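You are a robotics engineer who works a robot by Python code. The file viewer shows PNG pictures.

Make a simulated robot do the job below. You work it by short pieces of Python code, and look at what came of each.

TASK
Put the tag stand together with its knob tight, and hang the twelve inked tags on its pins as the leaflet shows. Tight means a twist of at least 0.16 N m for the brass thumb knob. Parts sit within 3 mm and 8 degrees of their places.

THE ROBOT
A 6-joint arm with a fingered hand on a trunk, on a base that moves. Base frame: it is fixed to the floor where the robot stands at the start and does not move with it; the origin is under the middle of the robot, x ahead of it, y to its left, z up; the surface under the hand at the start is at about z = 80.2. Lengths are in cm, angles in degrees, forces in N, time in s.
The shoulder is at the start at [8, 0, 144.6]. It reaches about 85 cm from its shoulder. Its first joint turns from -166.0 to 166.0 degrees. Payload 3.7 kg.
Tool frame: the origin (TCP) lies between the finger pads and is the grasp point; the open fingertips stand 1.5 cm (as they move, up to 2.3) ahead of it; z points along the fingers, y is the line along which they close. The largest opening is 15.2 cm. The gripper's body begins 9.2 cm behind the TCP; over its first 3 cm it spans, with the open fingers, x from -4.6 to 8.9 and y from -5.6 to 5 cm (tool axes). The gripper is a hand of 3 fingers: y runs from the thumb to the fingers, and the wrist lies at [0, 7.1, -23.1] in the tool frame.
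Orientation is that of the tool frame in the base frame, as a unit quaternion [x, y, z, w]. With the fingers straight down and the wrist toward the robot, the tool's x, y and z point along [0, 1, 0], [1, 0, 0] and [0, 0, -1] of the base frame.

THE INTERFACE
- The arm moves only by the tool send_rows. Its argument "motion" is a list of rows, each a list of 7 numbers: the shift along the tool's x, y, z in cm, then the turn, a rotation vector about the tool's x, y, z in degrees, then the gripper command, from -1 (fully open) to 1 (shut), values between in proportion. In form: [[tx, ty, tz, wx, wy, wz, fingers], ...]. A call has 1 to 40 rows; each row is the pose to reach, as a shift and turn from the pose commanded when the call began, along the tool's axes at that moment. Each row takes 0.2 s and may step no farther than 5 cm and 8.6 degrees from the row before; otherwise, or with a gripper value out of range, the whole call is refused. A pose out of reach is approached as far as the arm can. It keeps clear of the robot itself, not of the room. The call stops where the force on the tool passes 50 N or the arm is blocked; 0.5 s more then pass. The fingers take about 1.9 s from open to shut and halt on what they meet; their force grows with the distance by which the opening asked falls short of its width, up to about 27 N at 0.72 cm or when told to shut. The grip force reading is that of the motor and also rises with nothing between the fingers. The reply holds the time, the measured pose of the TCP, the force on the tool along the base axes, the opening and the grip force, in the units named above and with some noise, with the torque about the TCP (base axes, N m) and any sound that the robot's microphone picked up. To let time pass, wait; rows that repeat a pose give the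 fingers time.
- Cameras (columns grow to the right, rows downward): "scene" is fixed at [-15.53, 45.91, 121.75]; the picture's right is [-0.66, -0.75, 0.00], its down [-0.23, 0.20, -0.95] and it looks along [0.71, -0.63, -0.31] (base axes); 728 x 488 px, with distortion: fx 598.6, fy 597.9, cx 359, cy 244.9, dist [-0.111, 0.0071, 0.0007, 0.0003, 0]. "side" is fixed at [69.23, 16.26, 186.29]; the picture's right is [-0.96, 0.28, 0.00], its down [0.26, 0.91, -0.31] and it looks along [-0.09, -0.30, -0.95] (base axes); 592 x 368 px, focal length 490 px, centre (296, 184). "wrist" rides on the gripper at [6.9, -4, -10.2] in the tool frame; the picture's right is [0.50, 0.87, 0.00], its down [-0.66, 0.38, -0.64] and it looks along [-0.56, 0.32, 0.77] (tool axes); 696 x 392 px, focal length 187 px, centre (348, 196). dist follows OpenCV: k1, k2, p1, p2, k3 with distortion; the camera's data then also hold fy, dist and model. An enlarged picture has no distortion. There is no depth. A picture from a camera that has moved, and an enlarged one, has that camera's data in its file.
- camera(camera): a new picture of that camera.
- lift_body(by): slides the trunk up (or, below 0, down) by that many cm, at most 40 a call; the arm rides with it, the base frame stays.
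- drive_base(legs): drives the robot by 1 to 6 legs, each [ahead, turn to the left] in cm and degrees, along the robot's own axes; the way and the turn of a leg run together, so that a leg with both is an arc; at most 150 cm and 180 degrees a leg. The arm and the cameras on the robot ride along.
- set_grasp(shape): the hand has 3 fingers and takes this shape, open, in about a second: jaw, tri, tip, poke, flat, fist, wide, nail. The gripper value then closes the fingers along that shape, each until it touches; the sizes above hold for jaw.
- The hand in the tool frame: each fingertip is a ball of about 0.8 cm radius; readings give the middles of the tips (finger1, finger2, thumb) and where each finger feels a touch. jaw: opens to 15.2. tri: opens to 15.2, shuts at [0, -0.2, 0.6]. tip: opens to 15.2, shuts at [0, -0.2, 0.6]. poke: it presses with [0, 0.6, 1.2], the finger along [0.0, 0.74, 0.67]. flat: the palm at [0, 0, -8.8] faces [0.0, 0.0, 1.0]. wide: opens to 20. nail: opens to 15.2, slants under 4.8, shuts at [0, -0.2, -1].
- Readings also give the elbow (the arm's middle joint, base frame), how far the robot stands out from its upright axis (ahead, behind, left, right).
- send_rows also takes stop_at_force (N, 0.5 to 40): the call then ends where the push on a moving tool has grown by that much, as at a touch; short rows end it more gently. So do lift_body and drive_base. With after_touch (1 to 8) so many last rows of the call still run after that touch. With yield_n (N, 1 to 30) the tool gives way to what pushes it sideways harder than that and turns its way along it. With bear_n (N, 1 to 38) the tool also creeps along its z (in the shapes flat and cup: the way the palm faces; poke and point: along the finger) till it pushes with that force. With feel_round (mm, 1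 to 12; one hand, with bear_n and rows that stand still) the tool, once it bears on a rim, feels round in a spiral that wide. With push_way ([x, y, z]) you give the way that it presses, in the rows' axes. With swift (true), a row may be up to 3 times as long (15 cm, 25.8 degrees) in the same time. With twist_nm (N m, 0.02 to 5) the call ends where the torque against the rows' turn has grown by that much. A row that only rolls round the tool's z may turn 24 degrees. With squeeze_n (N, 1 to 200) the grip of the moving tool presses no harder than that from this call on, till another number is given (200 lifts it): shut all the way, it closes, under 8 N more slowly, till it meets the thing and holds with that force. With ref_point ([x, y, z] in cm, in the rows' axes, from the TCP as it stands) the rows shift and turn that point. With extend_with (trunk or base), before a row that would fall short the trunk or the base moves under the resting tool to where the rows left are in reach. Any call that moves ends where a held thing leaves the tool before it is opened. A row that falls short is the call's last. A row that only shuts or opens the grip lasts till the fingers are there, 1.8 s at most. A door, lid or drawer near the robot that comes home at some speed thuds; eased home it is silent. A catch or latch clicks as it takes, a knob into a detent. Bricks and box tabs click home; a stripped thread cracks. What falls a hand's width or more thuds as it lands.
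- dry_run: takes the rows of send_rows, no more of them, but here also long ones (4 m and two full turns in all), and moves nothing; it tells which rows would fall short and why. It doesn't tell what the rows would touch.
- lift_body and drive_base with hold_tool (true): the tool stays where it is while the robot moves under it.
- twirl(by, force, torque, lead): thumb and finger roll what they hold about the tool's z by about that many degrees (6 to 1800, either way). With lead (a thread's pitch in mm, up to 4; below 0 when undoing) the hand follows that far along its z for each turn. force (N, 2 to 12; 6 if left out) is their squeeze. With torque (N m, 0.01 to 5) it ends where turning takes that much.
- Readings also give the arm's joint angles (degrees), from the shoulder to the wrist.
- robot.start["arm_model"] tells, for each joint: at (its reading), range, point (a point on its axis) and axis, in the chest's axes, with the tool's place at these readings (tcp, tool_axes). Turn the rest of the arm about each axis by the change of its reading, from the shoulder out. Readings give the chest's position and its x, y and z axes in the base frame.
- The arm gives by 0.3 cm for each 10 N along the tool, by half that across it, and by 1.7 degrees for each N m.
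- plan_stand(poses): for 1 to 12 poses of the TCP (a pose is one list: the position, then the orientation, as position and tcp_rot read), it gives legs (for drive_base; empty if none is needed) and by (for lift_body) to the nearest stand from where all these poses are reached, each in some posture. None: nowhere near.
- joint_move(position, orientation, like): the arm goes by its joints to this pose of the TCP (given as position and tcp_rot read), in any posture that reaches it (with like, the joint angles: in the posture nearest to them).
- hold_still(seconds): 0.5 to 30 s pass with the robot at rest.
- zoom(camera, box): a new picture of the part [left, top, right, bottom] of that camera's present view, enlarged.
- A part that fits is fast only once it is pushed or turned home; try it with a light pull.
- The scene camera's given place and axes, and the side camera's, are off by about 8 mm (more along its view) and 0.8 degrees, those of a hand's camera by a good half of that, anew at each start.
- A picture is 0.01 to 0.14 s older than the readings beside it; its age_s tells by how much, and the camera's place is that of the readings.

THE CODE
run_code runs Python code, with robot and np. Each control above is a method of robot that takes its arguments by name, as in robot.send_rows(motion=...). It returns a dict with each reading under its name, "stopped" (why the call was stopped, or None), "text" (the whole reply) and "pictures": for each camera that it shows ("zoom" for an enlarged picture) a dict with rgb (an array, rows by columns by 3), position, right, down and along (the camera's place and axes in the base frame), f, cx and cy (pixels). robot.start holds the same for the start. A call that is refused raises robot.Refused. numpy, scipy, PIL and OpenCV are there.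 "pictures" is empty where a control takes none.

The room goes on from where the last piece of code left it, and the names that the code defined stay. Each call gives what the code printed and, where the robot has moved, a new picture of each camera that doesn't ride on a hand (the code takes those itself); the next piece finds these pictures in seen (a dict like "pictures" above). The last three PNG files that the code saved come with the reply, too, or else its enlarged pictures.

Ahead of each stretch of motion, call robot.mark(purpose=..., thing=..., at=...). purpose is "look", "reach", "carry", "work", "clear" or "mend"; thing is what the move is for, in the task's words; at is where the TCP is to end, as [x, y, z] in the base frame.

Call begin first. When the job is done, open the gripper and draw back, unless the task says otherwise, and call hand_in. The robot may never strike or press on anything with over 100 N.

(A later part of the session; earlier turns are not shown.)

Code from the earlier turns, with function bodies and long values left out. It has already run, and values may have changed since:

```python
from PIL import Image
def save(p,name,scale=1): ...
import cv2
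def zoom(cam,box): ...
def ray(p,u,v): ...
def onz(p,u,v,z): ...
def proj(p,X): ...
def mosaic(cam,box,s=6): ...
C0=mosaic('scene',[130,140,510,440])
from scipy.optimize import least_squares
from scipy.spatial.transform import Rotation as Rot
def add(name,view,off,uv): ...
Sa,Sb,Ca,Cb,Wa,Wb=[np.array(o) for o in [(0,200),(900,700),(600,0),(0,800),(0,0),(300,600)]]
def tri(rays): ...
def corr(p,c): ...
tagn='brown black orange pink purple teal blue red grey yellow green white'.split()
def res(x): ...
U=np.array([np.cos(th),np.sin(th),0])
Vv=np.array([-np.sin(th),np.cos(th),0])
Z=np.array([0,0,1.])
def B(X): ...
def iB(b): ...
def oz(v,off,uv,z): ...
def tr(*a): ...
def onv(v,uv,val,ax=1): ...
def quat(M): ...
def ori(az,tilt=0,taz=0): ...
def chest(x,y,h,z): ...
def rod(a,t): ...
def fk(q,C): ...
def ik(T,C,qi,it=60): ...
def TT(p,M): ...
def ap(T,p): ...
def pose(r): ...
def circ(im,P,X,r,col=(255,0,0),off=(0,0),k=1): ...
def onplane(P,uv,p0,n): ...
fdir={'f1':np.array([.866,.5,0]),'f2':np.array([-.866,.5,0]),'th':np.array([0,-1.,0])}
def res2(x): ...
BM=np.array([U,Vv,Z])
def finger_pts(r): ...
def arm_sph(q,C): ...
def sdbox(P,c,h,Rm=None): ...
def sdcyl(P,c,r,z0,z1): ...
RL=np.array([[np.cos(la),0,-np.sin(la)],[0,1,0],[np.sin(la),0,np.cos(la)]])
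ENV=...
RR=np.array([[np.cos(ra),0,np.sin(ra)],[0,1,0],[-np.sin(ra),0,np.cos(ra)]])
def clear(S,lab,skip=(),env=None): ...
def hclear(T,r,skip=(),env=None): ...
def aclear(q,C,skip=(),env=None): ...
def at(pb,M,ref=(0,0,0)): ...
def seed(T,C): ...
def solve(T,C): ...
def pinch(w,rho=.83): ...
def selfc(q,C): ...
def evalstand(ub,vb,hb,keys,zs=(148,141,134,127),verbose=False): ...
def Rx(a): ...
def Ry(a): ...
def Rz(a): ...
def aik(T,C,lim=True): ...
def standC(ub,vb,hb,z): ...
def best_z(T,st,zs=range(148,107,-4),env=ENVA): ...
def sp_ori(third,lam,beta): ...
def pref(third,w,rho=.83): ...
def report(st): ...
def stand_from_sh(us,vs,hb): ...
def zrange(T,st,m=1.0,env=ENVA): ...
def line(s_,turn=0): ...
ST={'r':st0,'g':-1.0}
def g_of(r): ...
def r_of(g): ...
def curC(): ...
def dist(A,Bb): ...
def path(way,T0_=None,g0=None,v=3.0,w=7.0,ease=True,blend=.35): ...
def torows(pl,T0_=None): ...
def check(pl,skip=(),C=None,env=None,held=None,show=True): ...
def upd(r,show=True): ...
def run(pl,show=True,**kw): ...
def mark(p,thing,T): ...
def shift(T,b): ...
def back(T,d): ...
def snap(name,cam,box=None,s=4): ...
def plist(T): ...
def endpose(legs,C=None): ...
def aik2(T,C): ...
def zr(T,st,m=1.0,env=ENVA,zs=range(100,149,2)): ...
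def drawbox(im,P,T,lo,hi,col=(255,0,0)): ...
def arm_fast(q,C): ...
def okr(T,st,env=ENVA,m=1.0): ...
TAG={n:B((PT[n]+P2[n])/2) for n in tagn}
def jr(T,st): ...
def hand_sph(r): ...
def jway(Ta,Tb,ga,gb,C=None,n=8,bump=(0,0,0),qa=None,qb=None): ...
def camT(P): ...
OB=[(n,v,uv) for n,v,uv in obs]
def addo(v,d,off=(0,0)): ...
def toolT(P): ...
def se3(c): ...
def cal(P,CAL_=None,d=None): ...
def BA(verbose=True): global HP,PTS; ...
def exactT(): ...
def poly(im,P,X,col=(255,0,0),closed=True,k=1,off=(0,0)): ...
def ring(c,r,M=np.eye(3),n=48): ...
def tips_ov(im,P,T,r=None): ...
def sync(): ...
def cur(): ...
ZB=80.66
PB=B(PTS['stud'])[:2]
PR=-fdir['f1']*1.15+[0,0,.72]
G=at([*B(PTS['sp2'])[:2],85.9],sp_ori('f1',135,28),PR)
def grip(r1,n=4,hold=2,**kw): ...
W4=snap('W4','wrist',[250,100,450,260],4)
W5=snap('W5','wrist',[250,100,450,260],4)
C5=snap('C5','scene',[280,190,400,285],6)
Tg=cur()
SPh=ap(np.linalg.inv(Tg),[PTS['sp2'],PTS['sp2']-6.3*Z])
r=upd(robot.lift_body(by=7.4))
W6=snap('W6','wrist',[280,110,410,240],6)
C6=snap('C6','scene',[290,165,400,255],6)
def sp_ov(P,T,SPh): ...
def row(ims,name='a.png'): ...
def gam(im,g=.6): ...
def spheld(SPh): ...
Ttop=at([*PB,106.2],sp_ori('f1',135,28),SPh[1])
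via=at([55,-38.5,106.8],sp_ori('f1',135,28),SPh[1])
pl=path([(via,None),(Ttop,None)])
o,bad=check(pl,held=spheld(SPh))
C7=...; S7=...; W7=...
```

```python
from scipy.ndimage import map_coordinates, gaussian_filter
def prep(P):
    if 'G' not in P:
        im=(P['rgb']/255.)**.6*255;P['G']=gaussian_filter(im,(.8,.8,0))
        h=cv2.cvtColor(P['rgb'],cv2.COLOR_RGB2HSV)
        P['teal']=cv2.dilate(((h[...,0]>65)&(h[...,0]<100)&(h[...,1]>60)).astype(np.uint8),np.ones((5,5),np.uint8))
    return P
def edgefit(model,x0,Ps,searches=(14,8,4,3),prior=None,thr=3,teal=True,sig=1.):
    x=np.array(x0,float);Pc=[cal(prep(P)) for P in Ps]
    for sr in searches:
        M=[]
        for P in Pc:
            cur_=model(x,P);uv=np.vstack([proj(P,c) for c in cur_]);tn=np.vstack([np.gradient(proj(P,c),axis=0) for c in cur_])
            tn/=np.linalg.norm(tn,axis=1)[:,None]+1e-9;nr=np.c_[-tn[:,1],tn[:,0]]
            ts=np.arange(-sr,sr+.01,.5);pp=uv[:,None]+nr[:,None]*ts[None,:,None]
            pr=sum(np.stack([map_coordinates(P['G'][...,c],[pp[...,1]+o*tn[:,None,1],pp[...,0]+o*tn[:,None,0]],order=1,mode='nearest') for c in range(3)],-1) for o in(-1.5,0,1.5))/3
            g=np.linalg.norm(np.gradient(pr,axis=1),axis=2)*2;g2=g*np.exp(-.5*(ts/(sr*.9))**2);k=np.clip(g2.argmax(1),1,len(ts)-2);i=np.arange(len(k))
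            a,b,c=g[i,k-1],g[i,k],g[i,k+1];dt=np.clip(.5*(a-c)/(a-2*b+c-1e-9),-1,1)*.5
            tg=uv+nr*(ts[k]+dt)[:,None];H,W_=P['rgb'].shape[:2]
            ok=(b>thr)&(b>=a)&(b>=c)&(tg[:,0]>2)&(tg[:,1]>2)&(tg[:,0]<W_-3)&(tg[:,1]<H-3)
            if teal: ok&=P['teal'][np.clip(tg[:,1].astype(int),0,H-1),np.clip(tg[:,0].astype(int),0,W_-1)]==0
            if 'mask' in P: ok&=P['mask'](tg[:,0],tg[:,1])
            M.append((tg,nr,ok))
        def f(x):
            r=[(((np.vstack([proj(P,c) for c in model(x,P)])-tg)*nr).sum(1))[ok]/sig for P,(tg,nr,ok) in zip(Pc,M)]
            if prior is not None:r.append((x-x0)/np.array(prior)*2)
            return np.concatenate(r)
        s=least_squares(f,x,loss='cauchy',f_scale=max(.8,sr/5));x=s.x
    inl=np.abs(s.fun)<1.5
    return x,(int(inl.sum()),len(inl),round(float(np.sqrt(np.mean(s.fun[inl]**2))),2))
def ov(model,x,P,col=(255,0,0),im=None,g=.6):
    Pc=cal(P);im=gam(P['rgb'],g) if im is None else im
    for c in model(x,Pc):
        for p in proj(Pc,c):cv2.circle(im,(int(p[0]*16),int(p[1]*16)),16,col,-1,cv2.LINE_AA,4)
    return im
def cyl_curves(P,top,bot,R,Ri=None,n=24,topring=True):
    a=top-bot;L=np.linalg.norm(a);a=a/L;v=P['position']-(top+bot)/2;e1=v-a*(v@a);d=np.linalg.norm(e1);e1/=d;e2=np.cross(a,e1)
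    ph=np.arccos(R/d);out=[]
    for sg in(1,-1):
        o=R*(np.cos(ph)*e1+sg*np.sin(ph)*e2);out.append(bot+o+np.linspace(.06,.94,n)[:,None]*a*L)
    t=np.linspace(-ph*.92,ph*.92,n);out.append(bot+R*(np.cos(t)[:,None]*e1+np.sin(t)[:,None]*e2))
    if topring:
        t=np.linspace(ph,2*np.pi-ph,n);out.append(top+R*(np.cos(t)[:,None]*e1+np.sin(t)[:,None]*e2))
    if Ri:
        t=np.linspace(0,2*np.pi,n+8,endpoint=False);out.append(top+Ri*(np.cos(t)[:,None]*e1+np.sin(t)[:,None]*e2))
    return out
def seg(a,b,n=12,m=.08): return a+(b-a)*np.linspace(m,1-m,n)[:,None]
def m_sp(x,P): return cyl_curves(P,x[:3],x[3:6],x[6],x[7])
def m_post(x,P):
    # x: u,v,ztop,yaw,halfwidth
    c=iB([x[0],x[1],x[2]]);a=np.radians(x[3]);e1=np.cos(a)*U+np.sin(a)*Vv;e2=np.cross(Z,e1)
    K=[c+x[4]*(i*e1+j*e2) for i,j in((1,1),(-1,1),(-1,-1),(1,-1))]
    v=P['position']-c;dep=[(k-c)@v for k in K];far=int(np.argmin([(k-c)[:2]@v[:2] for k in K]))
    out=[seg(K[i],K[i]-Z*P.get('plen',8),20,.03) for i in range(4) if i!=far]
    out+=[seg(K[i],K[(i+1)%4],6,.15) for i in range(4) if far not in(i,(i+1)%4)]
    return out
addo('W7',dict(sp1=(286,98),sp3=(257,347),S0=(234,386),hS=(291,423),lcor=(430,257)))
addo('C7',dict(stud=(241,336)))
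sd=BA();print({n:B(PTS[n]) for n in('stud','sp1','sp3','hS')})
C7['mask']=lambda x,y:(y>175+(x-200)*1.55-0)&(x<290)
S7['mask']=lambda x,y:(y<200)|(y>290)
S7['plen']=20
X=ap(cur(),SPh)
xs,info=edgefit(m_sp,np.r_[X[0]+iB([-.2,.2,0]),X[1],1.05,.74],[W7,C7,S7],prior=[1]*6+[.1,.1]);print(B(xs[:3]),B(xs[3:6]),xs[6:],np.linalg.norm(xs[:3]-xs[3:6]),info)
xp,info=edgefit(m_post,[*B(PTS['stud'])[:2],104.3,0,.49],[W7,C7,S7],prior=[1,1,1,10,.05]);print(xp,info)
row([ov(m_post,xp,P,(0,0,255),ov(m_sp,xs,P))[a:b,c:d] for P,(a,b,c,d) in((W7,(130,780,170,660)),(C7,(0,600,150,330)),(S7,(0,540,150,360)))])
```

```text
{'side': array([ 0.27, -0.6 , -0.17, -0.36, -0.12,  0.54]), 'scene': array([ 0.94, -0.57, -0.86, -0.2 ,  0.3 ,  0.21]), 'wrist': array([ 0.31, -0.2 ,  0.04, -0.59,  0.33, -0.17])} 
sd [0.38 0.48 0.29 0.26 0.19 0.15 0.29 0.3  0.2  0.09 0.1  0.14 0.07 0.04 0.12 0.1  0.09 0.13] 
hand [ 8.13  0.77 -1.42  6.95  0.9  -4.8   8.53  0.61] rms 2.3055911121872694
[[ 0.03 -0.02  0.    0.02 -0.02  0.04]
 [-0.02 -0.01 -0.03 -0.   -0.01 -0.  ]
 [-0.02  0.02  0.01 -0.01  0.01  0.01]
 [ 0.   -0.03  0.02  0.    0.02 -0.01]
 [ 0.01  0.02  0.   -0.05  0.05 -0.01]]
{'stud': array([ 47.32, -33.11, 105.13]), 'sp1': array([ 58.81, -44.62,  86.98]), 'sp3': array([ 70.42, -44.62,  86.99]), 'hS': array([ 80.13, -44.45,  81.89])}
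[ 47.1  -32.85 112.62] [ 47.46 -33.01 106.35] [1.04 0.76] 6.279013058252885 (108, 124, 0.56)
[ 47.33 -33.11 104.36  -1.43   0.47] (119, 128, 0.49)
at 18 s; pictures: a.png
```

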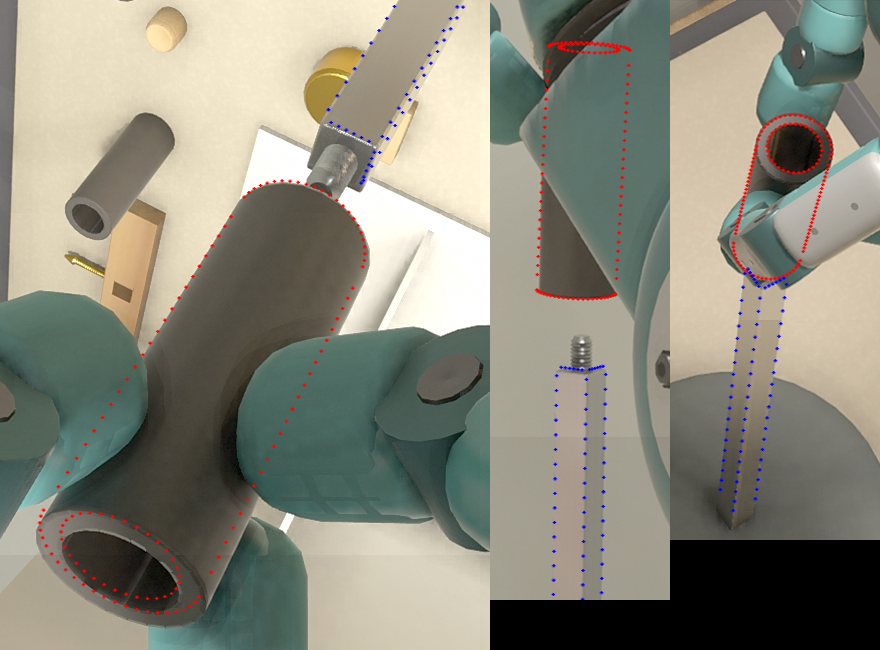

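```python
OB=[(('S1' if (n=='S0' and v=='W7') else n),v,uv) for n,v,uv in OB]
sd=BA();print({n:B(PTS[n]) for n in('stud','sp1','sp3','hS')})
def T3(*a): return tri([(cal(P)['position'],ray(cal(P),*uv)) for P,uv in a])
def m_post(x,P):
    c=iB([x[0],x[1],x[2]]);a=np.radians(x[3]);e1=np.cos(a)*U+np.sin(a)*Vv;e2=np.cross(Z,e1)
    K=[c+x[4]*(i*e1+j*e2) for i,j in((1,1),(-1,1),(-1,-1),(1,-1))]
    if 'vis' not in P: P['vis']=[(P['position']-(K[i]+K[(i+1)%4])/2)@((K[i]+K[(i+1)%4])/2-c)>0 for i in range(4)]
    vis=P['vis']
    out=[seg(K[i],K[i]-Z*P.get('plen',8),20,.03) for i in range(4) if vis[i] or vis[i-1]]
    out+=[seg(K[i],K[(i+1)%4],6,.15) for i in range(4) if vis[i] or P['cam']!='scene']
    return out
top=T3((W7,(292,698)),(S7,(275,148)))
xs,info=edgefit(m_sp,np.r_[top,xs[3:6],1.04,.74],[W7,C7,S7],searches=(6,4,3),prior=[1]*6+[.1,.1]);print(B(xs[:3]),B(xs[3:6]),xs[6:],np.linalg.norm(xs[:3]-xs[3:6]),info)
xp,info=edgefit(m_post,[*B(PTS['stud'])[:2],104.3,0,.49],[W7,C7,S7],prior=[1,1,1,10,.05]);print(xp,info)
row([ov(m_post,xp,P,(0,0,255),ov(m_sp,xs,P))[a:b,c:d] for P,(a,b,c,d) in((W7,(130,780,170,660)),(C7,(0,600,150,330)),(S7,(0,540,150,360)))])
```

```text
{'side': array([ 0.26, -0.6 , -0.18, -0.37, -0.12,  0.53]), 'scene': array([ 0.98, -0.57, -0.86, -0.21,  0.31,  0.19]), 'wrist': array([ 0.31, -0.2 ,  0.04, -0.59,  0.32, -0.17])} 
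sd [0.37 0.48 0.29 0.26 0.19 0.15 0.29 0.3  0.2  0.09 0.1  0.14 0.07 0.04 0.12 0.09 0.09 0.13] 
hand [ 8.13  0.77 -1.43  6.94  0.9  -4.8   8.53  0.6 ] rms 0.6094495287228112
[[ 0.03 -0.02 -0.    0.02 -0.02  0.04]
 [-0.02 -0.01 -0.04 -0.   -0.01 -0.  ]
 [-0.02  0.02  0.01 -0.01  0.01  0.  ]
 [ 0.   -0.03  0.02 -0.    0.03 -0.02]
 [ 0.01  0.02  0.   -0.04  0.02 -0.01]]
{'stud': array([ 47.32, -33.1 , 105.14]), 'sp1': array([ 58.8 , -44.61,  86.99]), 'sp3': array([ 70.42, -44.62,  87.01]), 'hS': array([ 80.13, -44.46,  81.92])}
[ 47.15 -32.77 112.77] [ 47.32 -32.97 106.37] [1.07 0.75] 6.408778734623834 (148, 151, 0.38)
[ 47.34 -33.08 104.41  -0.15   0.49] (159, 162, 0.48)
at 18 s; pictures: a.png
```

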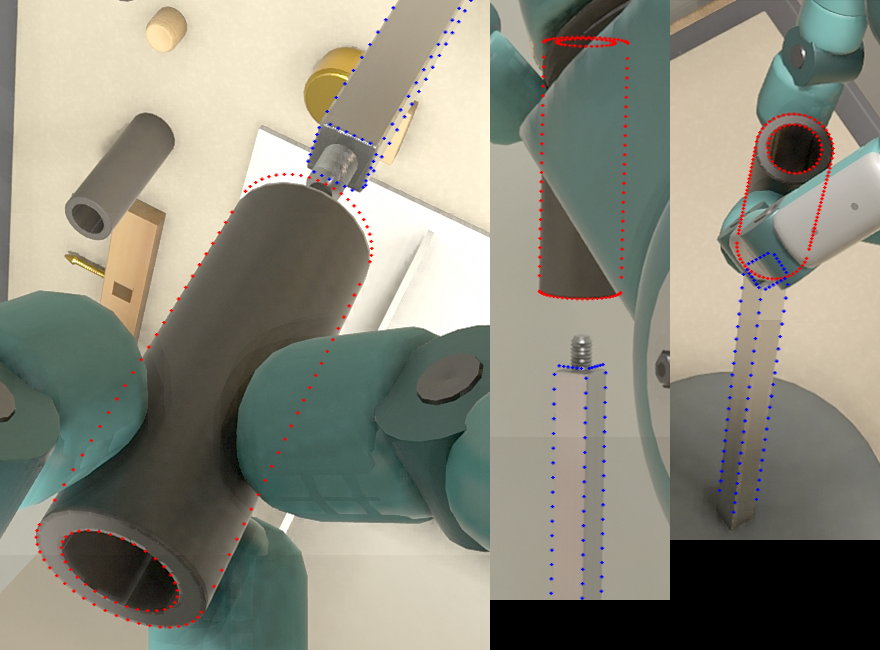

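```python
def m_sp(x,P):
    a=x[:3]-x[3:6];a=a/np.linalg.norm(a)
    c=cyl_curves(P,x[:3],x[3:6],x[6],x[7]);c2=cyl_curves(P,x[:3],x[3:6]+a*.05,x[6]-.01);c3=cyl_curves(P,x[:3],x[3:6],x[6]-.04)
    return [c[0],c[1],c2[2] if P['cam']!='scene' else c3[2],c3[3],c[4]]
xs,info=edgefit(m_sp,np.r_[xs[:3],xs[3:6]+iB([.1,0,0]),1.05,.75],[W7,C7,S7],searches=(7,5,3,3),prior=[1]*6+[.1,.1]);print(B(xs[:3]),B(xs[3:6]),xs[6:],np.linalg.norm(xs[:3]-xs[3:6]),info)
row([ov(m_sp,xs,P)[a:b,c:d] for P,(a,b,c,d) in((W7,(230,780,170,600)),(C7,(0,400,150,330)),(S7,(0,340,150,360)))])
```

```text
[ 47.14 -32.77 112.77] [ 47.46 -32.96 106.38] [1.1  0.74] 6.407376143762015 (131, 141, 0.63)
at 18 s; pictures: a.png
```

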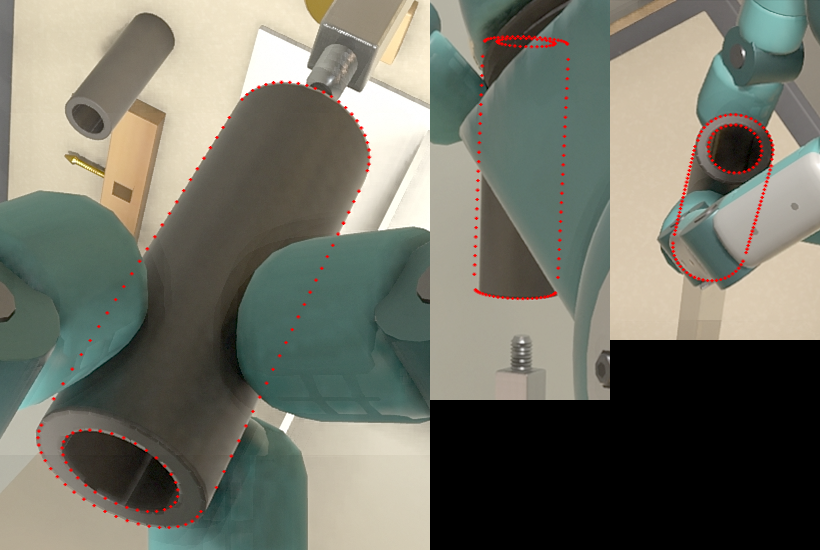

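```python
def m_joint(x,P):
    cs=m_sp(x[:8],P)+m_post(x[8:13],P)
    o={'wrist':x[13:16],'side':x[16:19],'scene':np.zeros(3)}[P['cam']]
    return [c+o for c in cs]
best=None
for oz_ in(0,.1,.2):
    x0=np.r_[xs[:3],iB([47.36,-32.96,106.36]),1.06,.75,47.33,-33.09,104.28,0,.49,0,0,oz_,0,0,0]
    xj,info=edgefit(m_joint,x0,[W7,C7,S7],searches=(7,5,3,3),prior=[1]*6+[.05,.05,1,1,1,10,.05]+[.2]*3+[.1]*3)
    print(B(xj[:3]),B(xj[3:6]),xj[6:13],B(xj[13:16]),B(xj[16:19]),np.linalg.norm(xj[:3]-xj[3:6]),info)
    if best is None or info[0]>best[0]:best=(info[0],xj)
xj=best[1]
row([ov(m_joint,xj,P)[a:b,c:d] for P,(a,b,c,d) in((W7,(130,780,170,660)),(C7,(0,600,150,330)),(S7,(0,540,150,360)))])
```

```text
[ 47.13 -32.77 112.61] [ 47.27 -32.94 106.36] [  1.09   0.75  47.34 -33.08 104.26   0.04   0.49] [0.04 0.01 0.16] [-0.04 -0.08  0.01] 6.247395802252176 (329, 340, 0.4)
[ 47.13 -32.77 112.61] [ 47.28 -32.94 106.36] [  1.09   0.75  47.34 -33.08 104.27   0.06   0.49] [0.04 0.01 0.17] [-0.04 -0.08  0.01] 6.246507957958631 (317, 326, 0.42)
[ 47.15 -32.77 112.74] [ 47.27 -32.95 106.36] [  1.09   0.75  47.34 -33.09 104.26   0.04   0.49] [0.01 0.02 0.2 ] [-0.02 -0.03  0.01] 6.379097695522127 (300, 305, 0.38)
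at 18 s; pictures: a.png
```

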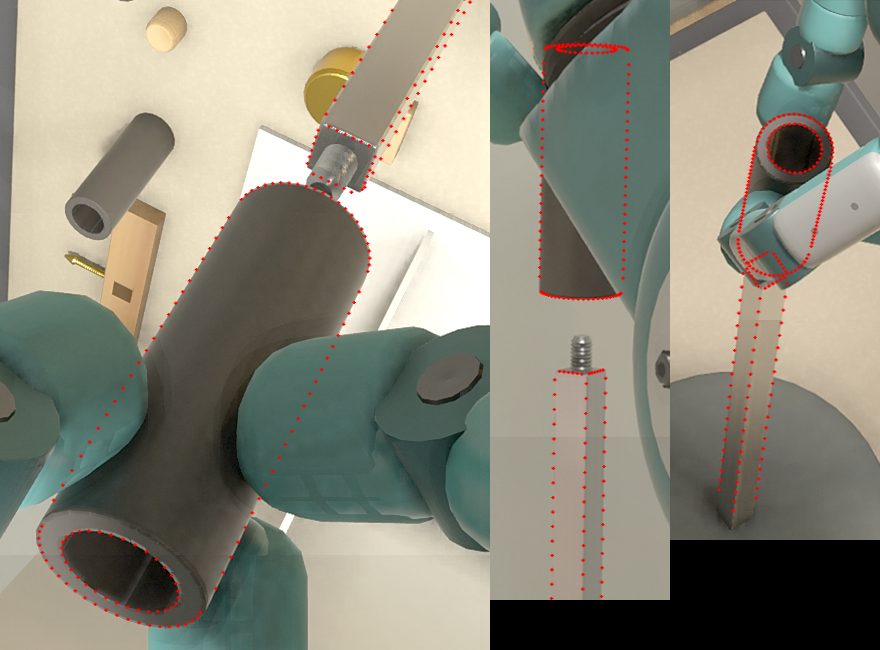

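```python
def align_sp(xj,zb):
    a=xj[:3]-xj[3:6];Rm=Rot.align_vectors([Z],[a/np.linalg.norm(a)])[0].as_matrix()
    tgt=iB([xj[8],xj[9],zb]);return TT(tgt-Rm@xj[3:6],Rm)
def meas_sp(xj,Told,boxes=None,show=True,plen=8):
    Tn=cur();D=Tn@np.linalg.inv(Told);x0=xj.copy();x0[:3]=ap(D,xj[:3]);x0[3:6]=ap(D,xj[3:6])
    W=snap('Wx','wrist',[295,100,395,235],6);C=snap('Cx','scene',[355,105,410,200],6);S=snap('Sx','side',[300,95,360,170],6);S['plen']=20
    x,info=edgefit(m_joint,x0,[W,C,S],searches=(7,5,3,3),prior=[.3]*6+[.02,.02,.2,.2,.05,3,.01]+[.05]*3+[.05]*3)
    a=B(x[:3]-x[3:6]);print('bottom',B(x[3:6]),'off',B(x[3:6])[:2]-x[8:10],'tilt',np.degrees(a[:2]/a[2]),'L',round(np.linalg.norm(a),2),'post',x[8:13],'wo',B(x[13:16]),info)
    if show:row([ov(m_joint,x,P) for P in(W,C,S)])
    return x
T1=cur();Tt=align_sp(xj,104.62)@T1
run(path([(shift(Tt,[0,0,.7]),None),(Tt,None)],v=.7,ease=False)+[(Tt,ST['g'])])
print(B(cur()[:3,3]-Tt[:3,3]),dist(cur(),Tt))
xj=meas_sp(xj,T1)
```

```text
t 19.1 B [ 46.53 -32.48 109.86] F [0.37 0.21 0.4 ] open 2.7 gf 8.0 q [13.2, 16.5, 0.0, 127.0, -46.2, -100.2, -121.9] zc 141.8 ['touch: [-, [-1.34, 0.4, 0.46], [-0.07, -1.56, 0.45]]', "joints allow a turn about the tool's z of: [20.0, -50.0]", 'stops so far: 1']
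[-0.05 -0.16 -0.13] (np.float64(0.2172738046468726), np.float64(0.28452412131828225))
bottom [ 47.27 -33.17 104.59] off [-0.07 -0.09] tilt [-0.31 -0.45] L 6.22 post [ 47.34 -33.08 104.24  -0.14   0.49] wo [ 0.01 -0.03  0.13] (341, 347, 0.42)
at 19 s; pictures: scene, side, a.png
```

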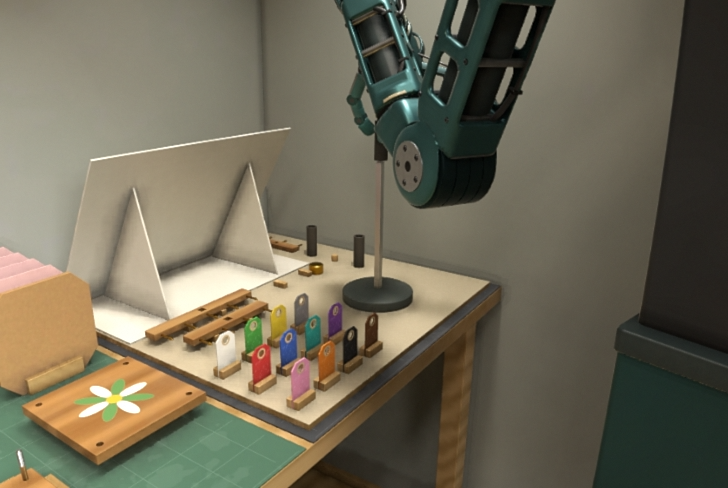

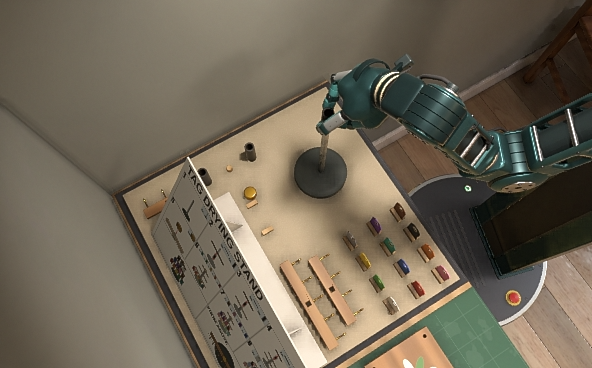

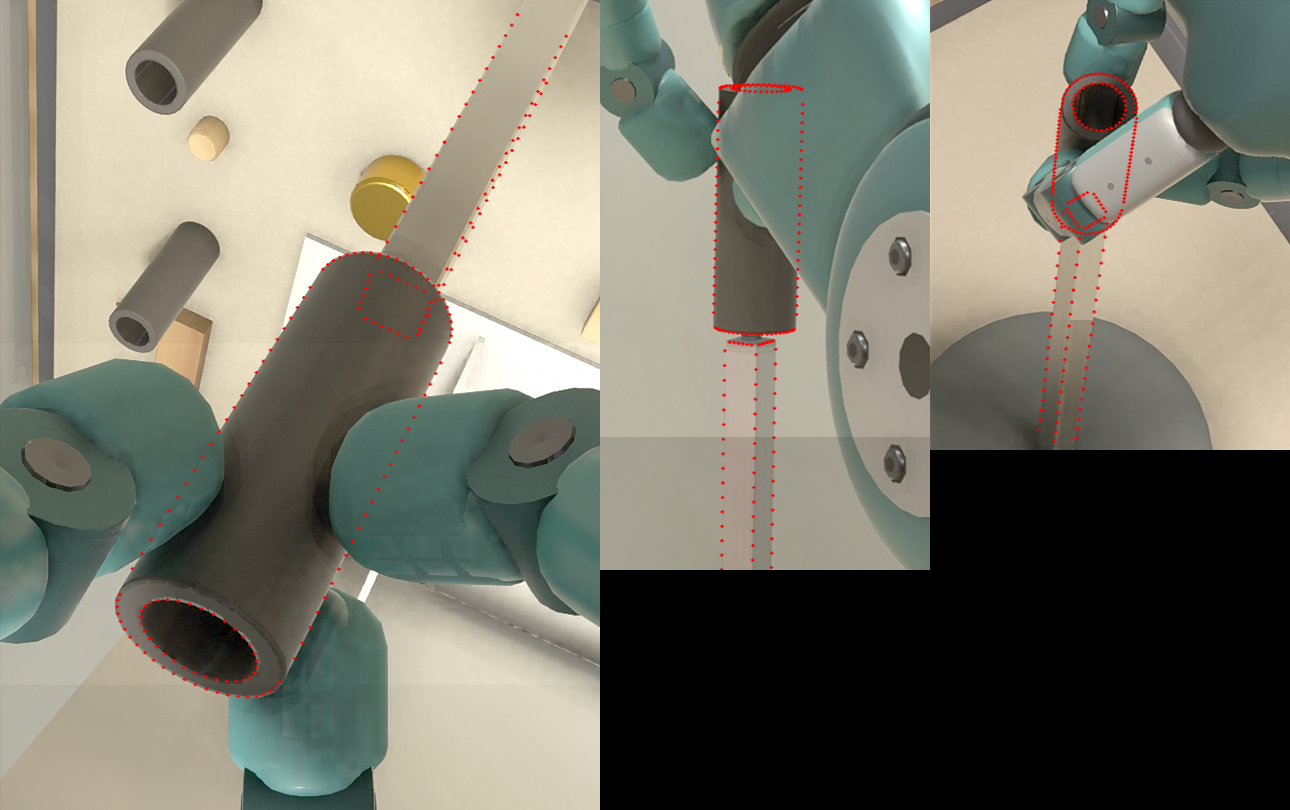

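```python
T1=cur();Tt=align_sp(xj,104.55)@T1
pl=[(Tt,ST['g']),(Tt,ST['g'])]+[(shift(Tt,[0,0,-d]),ST['g']) for d in(.2,.4,.6,.9,1.3,1.8)]
r=run(pl,stop_at_force=3)
xj=meas_sp(xj,T1)
```

```text
t 21.2 B [ 46.74 -32.32 107.93] F [-0.08 -0.29 -0.1 ] open 2.46 gf 3.6 q [12.5, 14.3, 0.0, 124.8, -46.6, -97.5, -118.8] zc 141.8 ['touch: [-, [-1.25, 0.52, 0.54], [-0.07, -1.44, 0.45]]', "joints allow a turn about the tool's z of: [30.0, -50.0]", 'stops so far: 1']
bottom [ 47.4  -33.03 102.61] off [0.08 0.07] tilt [0.31 0.67] L 6.22 post [ 47.32 -33.1  104.24  -2.06   0.47] wo [-0.04  0.02  0.07] (291, 305, 0.48)
at 21 s; pictures: scene, side, a.png
```

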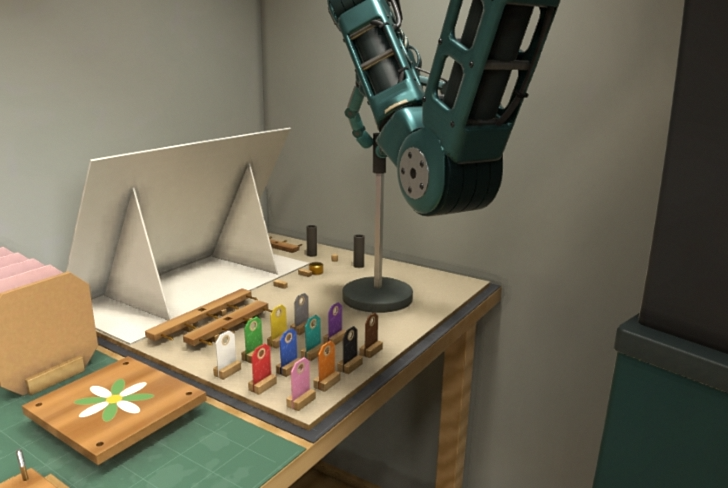

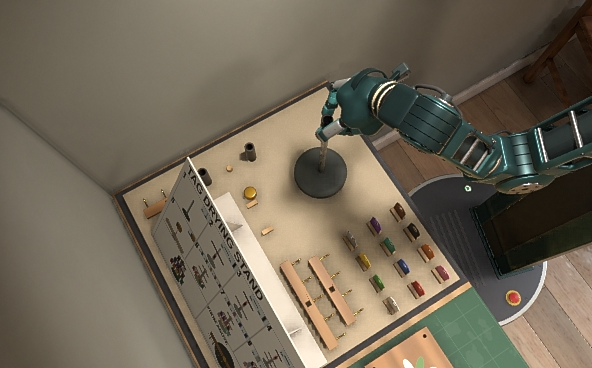

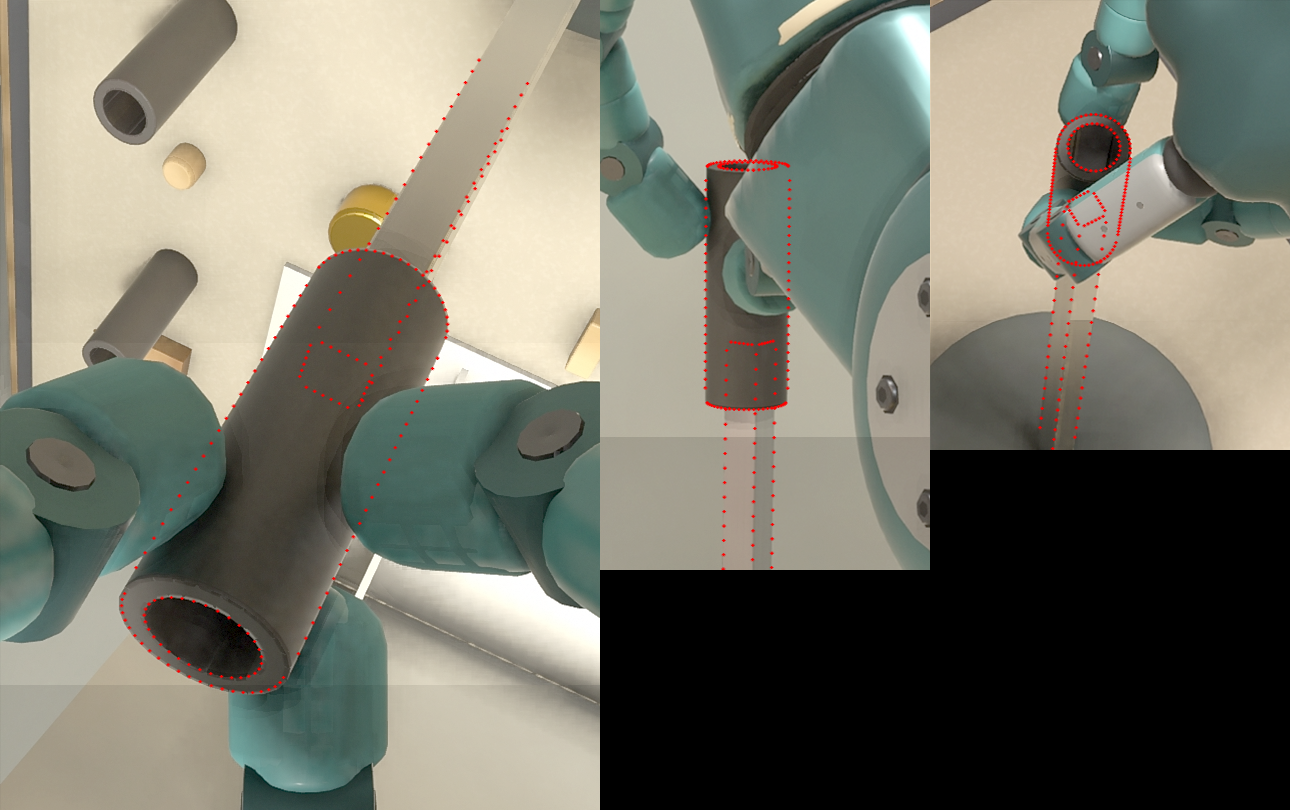

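```python
PB=np.array([47.33,-33.09]);ENV['post']=('c',list(PB),.7,82,105.2)
Pc=cal(C0);d=B(ray(Pc,*(Ca+(893,892))));c=B(Pc['position']);zt=(c+d*(PB[0]-.49-c[0])/d[0]);print('base top',zt)
T1=cur();Tt=shift(T1,[-.06,-.05,0]);dz=102.61-zt[2]
ST['g']=g_of(1.8)
pl=path([(shift(Tt,[0,0,-2]),None),(shift(Tt,[0,0,-dz+.6]),None)],v=1.5,ease=False)+[(shift(Tt,[0,0,-dz+a]),ST['g']) for a in(.4,.25,.1,0,-.1,-.2)]
check(pl,skip=['base'])
r=run(pl,stop_at_force=4,squeeze_n=7)
print(B(cur()[:3,3]-T1[:3,3]),dz,r['fingertips'])
row([gam(snap('Wx','wrist',[270,60,430,240],3)['rgb']),gam(snap('Cx','scene',[330,200,430,320],5)['rgb'])])
```

```text
base top [ 46.84 -32.6   82.81]
rows 19 unreach [] clear [(-0.21, 'post', 'th', 2), (5.08, 'table', 'f1', 18), (np.float64(7.2), 'column', 'arm', 11), (9.86, 'purple', 'f1', 18), (10.7, 'post', 'wrist', 18)]
  qmin [  13.    3.   93.  -51.  -95. -117.] qmax [ 13.  12. 123. -46. -68. -86.] maxstep [0. 2. 3. 1. 2. 3.]
t 30.5 B [ 46.6  -32.33  88.06] F [ 0.45 -0.64  1.6 ] open 2.26 gf 6.7 q [12.7, 2.9, 0.0, 93.3, -50.7, -68.2, -86.8] zc 141.8 ['touch: [[0.62, 0.29, 0.66], [-1.05, 0.56, 0.58], [-0.13, -1.44, 0.48]]', "joints allow a turn about the tool's z of: [280.0, -60.0]", 'stops so far: 1']
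[  0.    -0.12 -19.79] 19.797193302912405 [[1.11, 0.61, 0.38], [-1.6, 0.9, 0.52], [-0.03, -1.97, 0.59]]
at 31 s; pictures: scene, side, a.png
```

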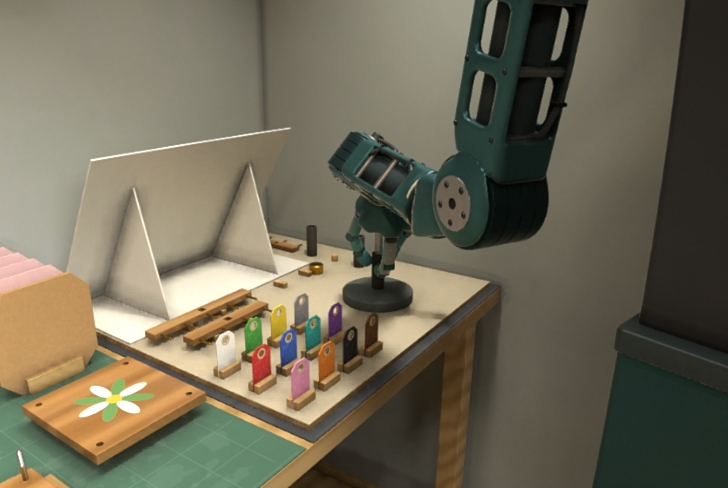

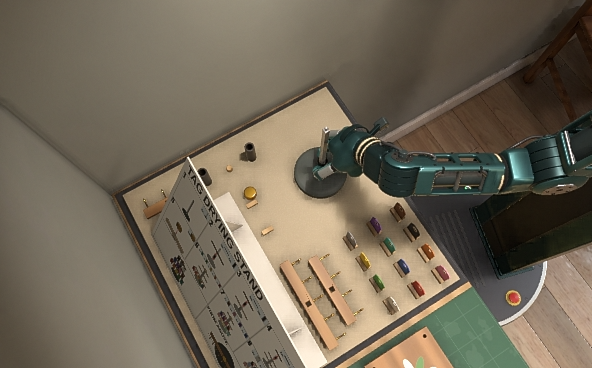

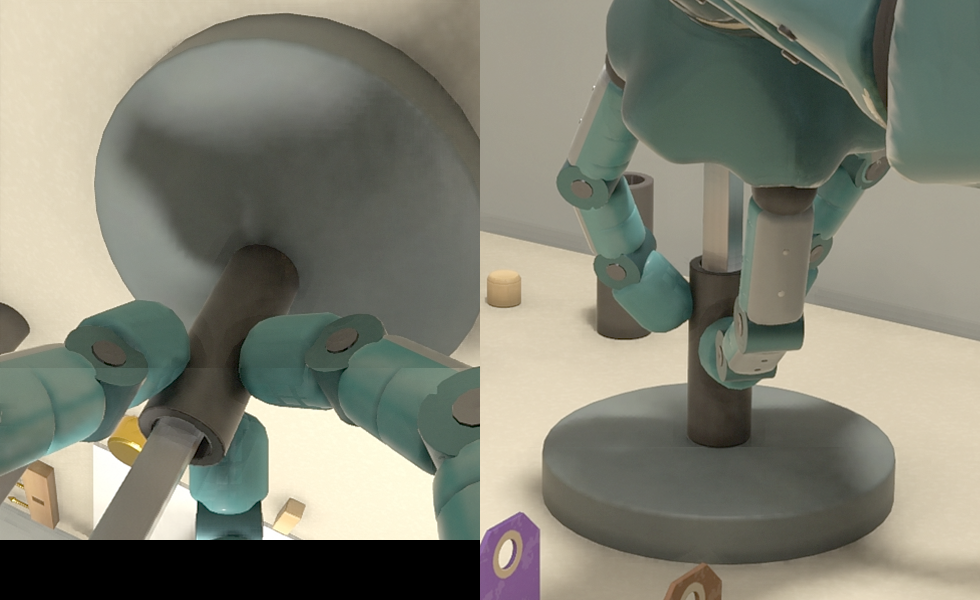

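```python
def finger_pts(r):
    I=lambda v:np.interp(r,[.8,2,3,8.4],v)
    b=np.array([3.3,-9.5]);k=np.array([I([4.9,5.4,5.9,6.95]),I([-4.,-4.1,-4.2,-4.8])]);d=np.array([r+I([1.7,1.55,1.35,-.3]),I([-.9,-.9,-1,-1.4])]);t=np.array([r+I([.4,.35,.25,0]),I([.6,.7,.8,.6])])
    return np.array([b+(k-b)*a for a in (.2,.4,.6,.8,1)]+[k+(d-k)*a for a in(.33,.66,1)]+[(d+t)/2,t])
def hand_sph(r):
    S=[];lab=[]
    rs=[r]*3 if np.isscalar(r) else r
    for (f,e),rr in zip(fdir.items(),rs):
        for i,p in enumerate(finger_pts(rr)): S.append(list(e*p[0]+[0,0,p[1]])+[1.05]);lab.append(f+str(i))
    for a in range(0,360,20):
        rr=3.3+.35*np.cos(3*np.radians(a-30));S.append([rr*np.cos(np.radians(a)),rr*np.sin(np.radians(a)),-10.5,1.5]);lab.append('palm')
    S+=[[0,0,-12.8,4.0],[0,1.5,-15.8,3.3],[0,3.3,-18.3,3.5],[0,5,-20.6,4.0],[7.4,-4.3,-10.9,1.7],[5,-2.9,-11.5,1.2]];lab+=['body','neck','neck','neck','cam','cam']
    return np.array(S),lab
ZB=80.75
ENV['table']=('b',[61.5,25,ZB-5],[29.5,80,5]);ENV['base']=('c',list(PB),5.4,ZB,82.8);ENV['spP']=('c',list(PB),1.1,82.8,89.0)
for n in tagn:
    b=B(PTS[n]);TAG[n]=b;ENV[n]=('b',[b[0],b[1],ZB+3.0],[.1,1.63,3.0]);ENV['h'+n]=('b',[b[0],b[1],ZB+.6],[1.1,1.7,.6])
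hL=B(PTS['hL']);hM=B(PTS['hM'])
ENV['barL']=('b',[hL[0],hL[1],82.35],[1.09,10,.5]);ENV['barM']=('b',[hM[0],hM[1],82.35],[1.09,7.8,.5])
ENV['rib1']=('b',[74,-32.2,90.8],[2,.2,11],RR);ENV['rib2']=('b',[74,-6.0,90.8],[2,.2,11],RR)
GL=at([hL[0]+.71,hL[1]+6.8,82.45],ori(120),(0,0,.8))
T1=cur();lam=np.radians(135);dl=np.array([np.cos(lam),np.sin(lam),0])
w1=shift(T1,dl*3.5+[0,0,2]);w2=at([48,-19,95],ori(95,14,135),PR);w3=shift(GL,[-1,-1,6.5]);w4=shift(GL,[0,0,3.2])
pl=path([(w1,None),(w2,None),(w3,None),(w4,None)],g0=g_of(3.1));check(pl)
check(path([(GL,None)],w4,g_of(3.1),v=1));print(aik(GL,curC()))
```

```text
rows 17 unreach [] clear [(0.7, 'spP', 'th', 0), (1.1, 'post', 'th', 0), (2.04, 'barL', 'f2', 16), (2.2, 'rib2', 'th', 16), (2.41, 'barM', 'f1', 16)]
  qmin [ -24.   -3.   45.  -50.  -92. -112.] qmax [ 12.  37. 114. -38. -70. -88.] maxstep [ 4.  5. 11.  1.  5.  5.]
rows 5 unreach [] clear [(0.24, 'barL', 'f2', 3), (0.32, 'leafbase', 'th', 4), (0.52, 'barM', 'f1', 4), (1.88, 'rib2', 'th', 1), (4.91, 'leaf', 'wrist', 2)]
  qmin [ -24.   37.   27.  -43.  -69. -101.] qmax [-24.  42.  43. -40. -60. -92.] maxstep [0. 1. 5. 1. 3. 3.]
[-23.58  42.22  26.95 -43.4  -60.41 -92.35]
at 31 s; pictures: none, as the robot has not moved
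```

```python
mark('clear','first spacer',w1)
g=g_of(3.1)
run([(T1,g),(T1,g)]+pl[:3])
mark('reach','long bar',GL)
run(pl[3:])
print(ST['r']['fingertips'],dist(cur(),w4))
W8=snap('W8','wrist',[130,0,600,300],3);C8=snap('C8','scene',[130,250,290,365],5)
def m_bar(x,P,hl=10.,pins=(-8.84,-4.42,0,4.42,8.84),hw=1.085,ht=1.0,hole=.55,vis=True):
    T=barT(x);c=ap(np.linalg.inv(T),P['position']);out=[]
    # bar frame: x toward back (pins at -x), y along, z up, origin top of hole
    def S(a,b,n):return ap(T,seg(np.array(a,float),np.array(b,float),n,.06))
    for sx in(-1,1):
        out.append(S([sx*hw,-hl,0],[sx*hw,hl,0],40))
        if c[0]*sx>hw+1:out.append(S([sx*hw,-hl,-ht],[sx*hw,hl,-ht],40))
        out.append(S([-hw,sx*hl,0],[hw,sx*hl,0],8))
        if c[1]*sx>hl+1:out.append(S([-hw,sx*hl,-ht],[hw,sx*hl,-ht],8))
        out+=[S([sx*hole,-hole,0],[sx*hole,hole,0],10),S([-hole,sx*hole,0],[hole,sx*hole,0],10)]
    return out
def barT(x): return TT(iB(x[:3]),BM.T@Rot.from_rotvec(np.radians(x[3:6])).as_matrix())
xb=np.r_[hL,0,0,0]
im=ov(m_bar,xb,W8);tips_ov(im,cal(W8),cur());row([im]);row([ov(m_bar,xb,C8)],'b.png')
```

```text
t 33.0 B [ 45.07 -26.98  91.09] F [ 1.04  1.17 -0.6 ] open 4.55 gf 0.0 q [5.9, -2.6, 0.0, 107.3, -49.5, -77.4, -94.7] zc 141.8 ["joints allow a turn about the tool's z of: [60.0, -60.0]", 'stops so far: 1']
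t 36.3 B [65.52 -2.64 86.6 ] F [ 0.09  0.7  -0.7 ] open 4.55 gf 0.0 q [-23.8, 36.5, 0.0, 46.0, -39.6, -70.6, -101.7] zc 141.8 ["joints allow a turn about the tool's z of: [20.0, -50.0]", 'stops so far: 1']
[[2.82, 1.49, 0.58], [-2.76, 1.52, 0.53], [0.01, -3.06, 0.67]] (np.float64(0.06403673337891046), np.float64(0.24384687564282312))
at 36 s; pictures: scene, side, a.png, b.png
```

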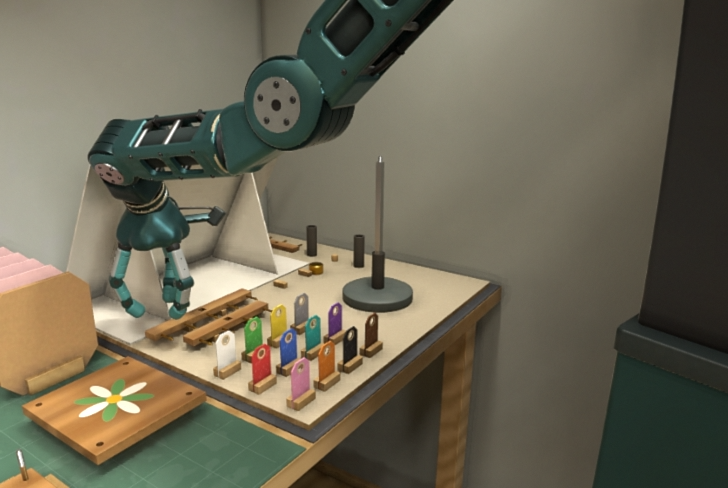

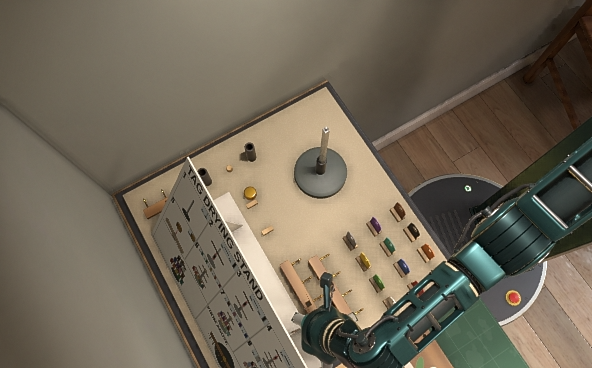

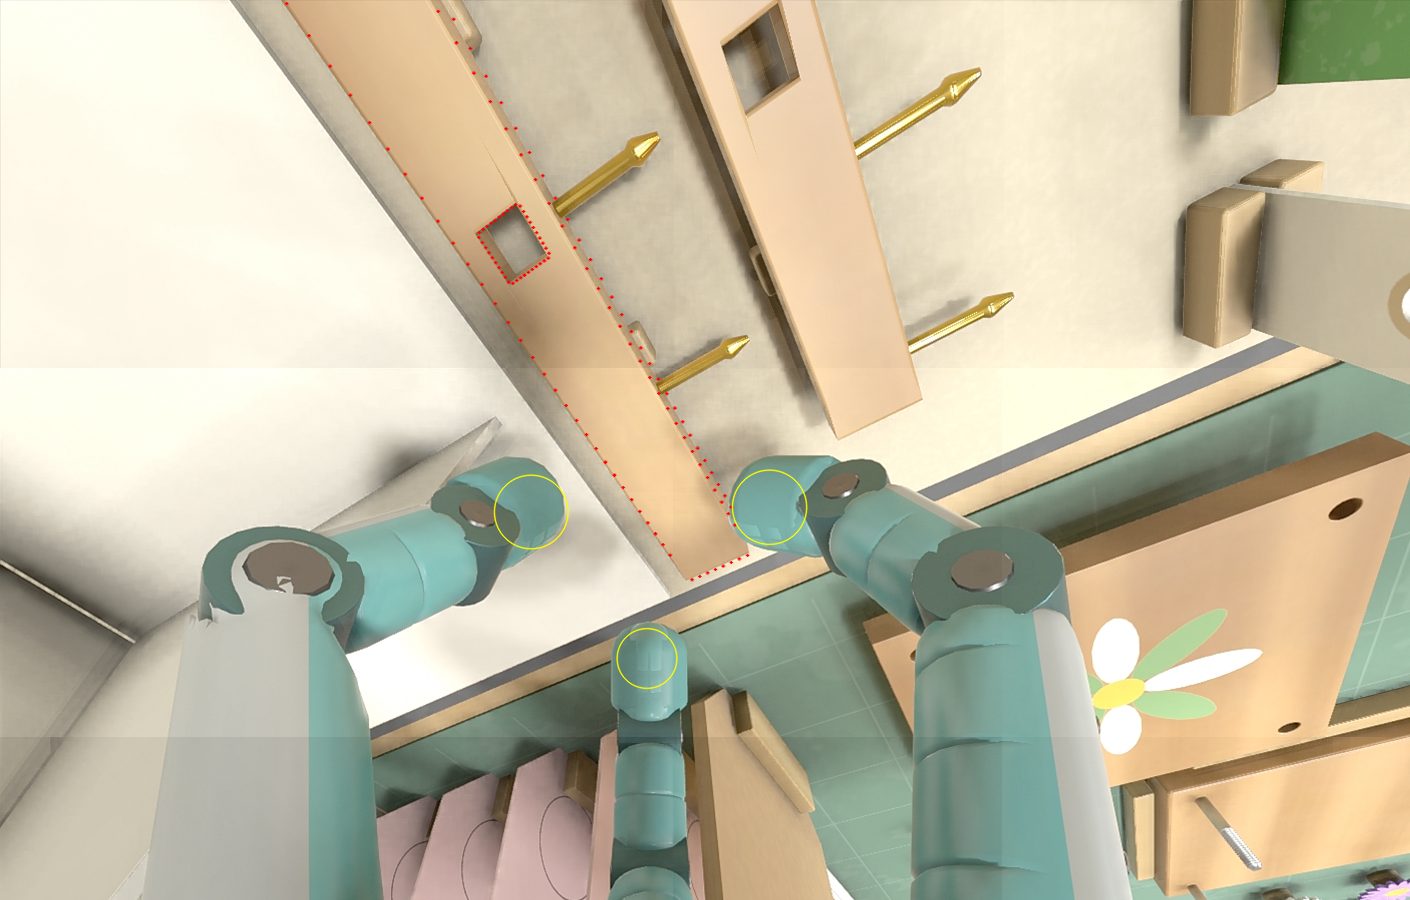

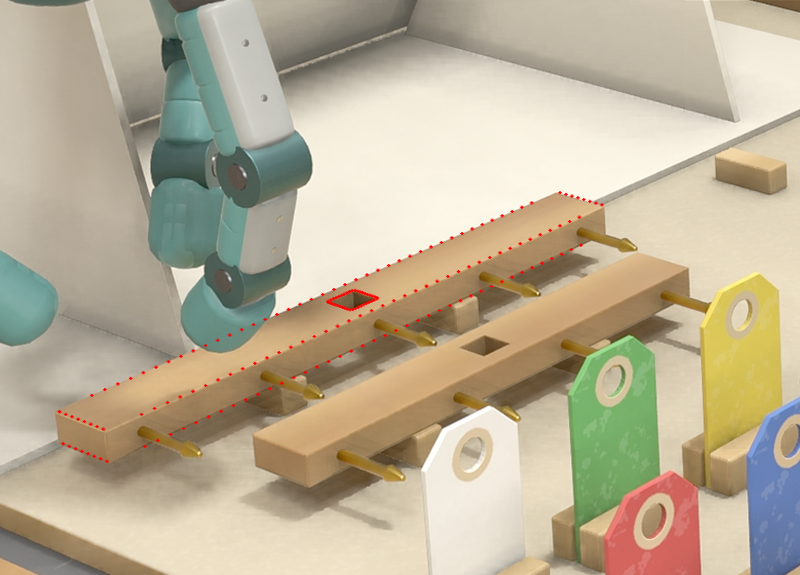

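```python
addo('W8',dict(hL=(512,243),hM=(761,58),L2=(660,137),L3=(749,340),M2=(981,73),M3=(1014,296)))
addo('W7',dict(pc1=(494,254),pc2=(548,277)));addo('C7',dict(pc1=(245,373),pc2=(216,371)))
addo('C0',dict(pc1=(926,130),pc2=(906,134)),Ca)
OB=[o for o in OB if not(o[1]=='C7' and o[0] in('pc1','pc2'))]
addo('C7',dict(pc1=(265,369),pc2=(245,373)))
addo('S0',dict(pc2=(1318,104)),Sa)
sd=BA();print({n:B(PTS[n]) for n in('stud','pc1','pc2','hL','hM','corner','sp3','L2','hS')})
xb,info=edgefit(lambda x,P:m_bar(x,P,hl=x[6],hw=x[7],ht=x[8],hole=x[9]),np.r_[B(PTS['hL']),0,0,0,10,1.085,1.1,.55],[W8,C8],searches=(5,3,3));print(xb,info)
```

```text
{'side': array([ 0.38, -0.36, -0.29, -0.52, -0.06,  0.46]), 'scene': array([ 1.17, -0.45, -0.79, -0.26,  0.36,  0.1 ]), 'wrist': array([ 0.33, -0.19,  0.01, -0.58,  0.28, -0.11])} 
sd [0.31 0.35 0.18 0.19 0.16 0.12 0.22 0.17 0.18 0.08 0.09 0.11 0.04 0.03 0.12 0.09 0.09 0.11] 
hand [ 8.12  0.8  -1.49  6.94  0.94 -4.85  8.53  0.56] rms 0.6314419445539768
[[ 0.04  0.   -0.01  0.03 -0.02  0.06]
 [-0.02 -0.   -0.04 -0.01 -0.01  0.01]
 [-0.02  0.02  0.01 -0.01  0.02  0.01]
 [-0.01 -0.03  0.02 -0.    0.03 -0.02]
 [ 0.04  0.01  0.01 -0.06  0.01 -0.01]
 [ 0.    0.02  0.    0.    0.   -0.  ]]
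{'stud': array([ 47.33, -33.04, 105.21]), 'pc1': array([ 46.88, -33.5 , 104.34]), 'pc2': array([ 46.87, -32.57, 104.35]), 'hL': array([64.86, -9.57, 82.92]), 'hM': array([59.16, -9.55, 82.91]), 'corner': array([34.45,  2.43, 80.73]), 'sp3': array([ 70.38, -44.62,  87.06]), 'L2': array([61.27, -9.57, 82.38]), 'hS': array([ 80.09, -44.47,  81.98])}
Traceback (most recent call last):
  File "code50", line 9, in <module>
    xb,info=edgefit(lambda x,P:m_bar(x,P,hl=x[6],hw=x[7],ht=x[8],hole=x[9]),np.r_[B(PTS['hL']),0,0,0,10,1.085,1.1,.55],[W8,C8],searches=(5,3,3));print(xb,info)
            ~~~~~~~^^^^^^^^^^^^^^^^^^^^^^^^^^^^^^^^^^^^^^^^^^^^^^^^^^^^^^^^^^^^^^^^^^^^^^^^^^^^^^^^^^^^^^^^^^^^^^^^^^^^^^^^^^^^^^^^^^^^^^^^^^^^^
  File "code41", line 29, in edgefit
    s=least_squares(f,x,loss='cauchy',f_scale=max(.8,sr/5));x=s.x
  File "code41", line 26, in f
    r=[(((np.vstack([proj(P,c) for c in model(x,P)])-tg)*nr).sum(1))[ok]/sig for P,(tg,nr,ok) in zip(Pc,M)]
          ~~~~~~~~~~~~~~~~~~~~~~~~~~~~~~~~~~~~~~~~~~^~~
ValueError: operands could not be broadcast together with shapes (136,2) (176,2)
at 36 s; pictures: none, as the robot has not moved
```

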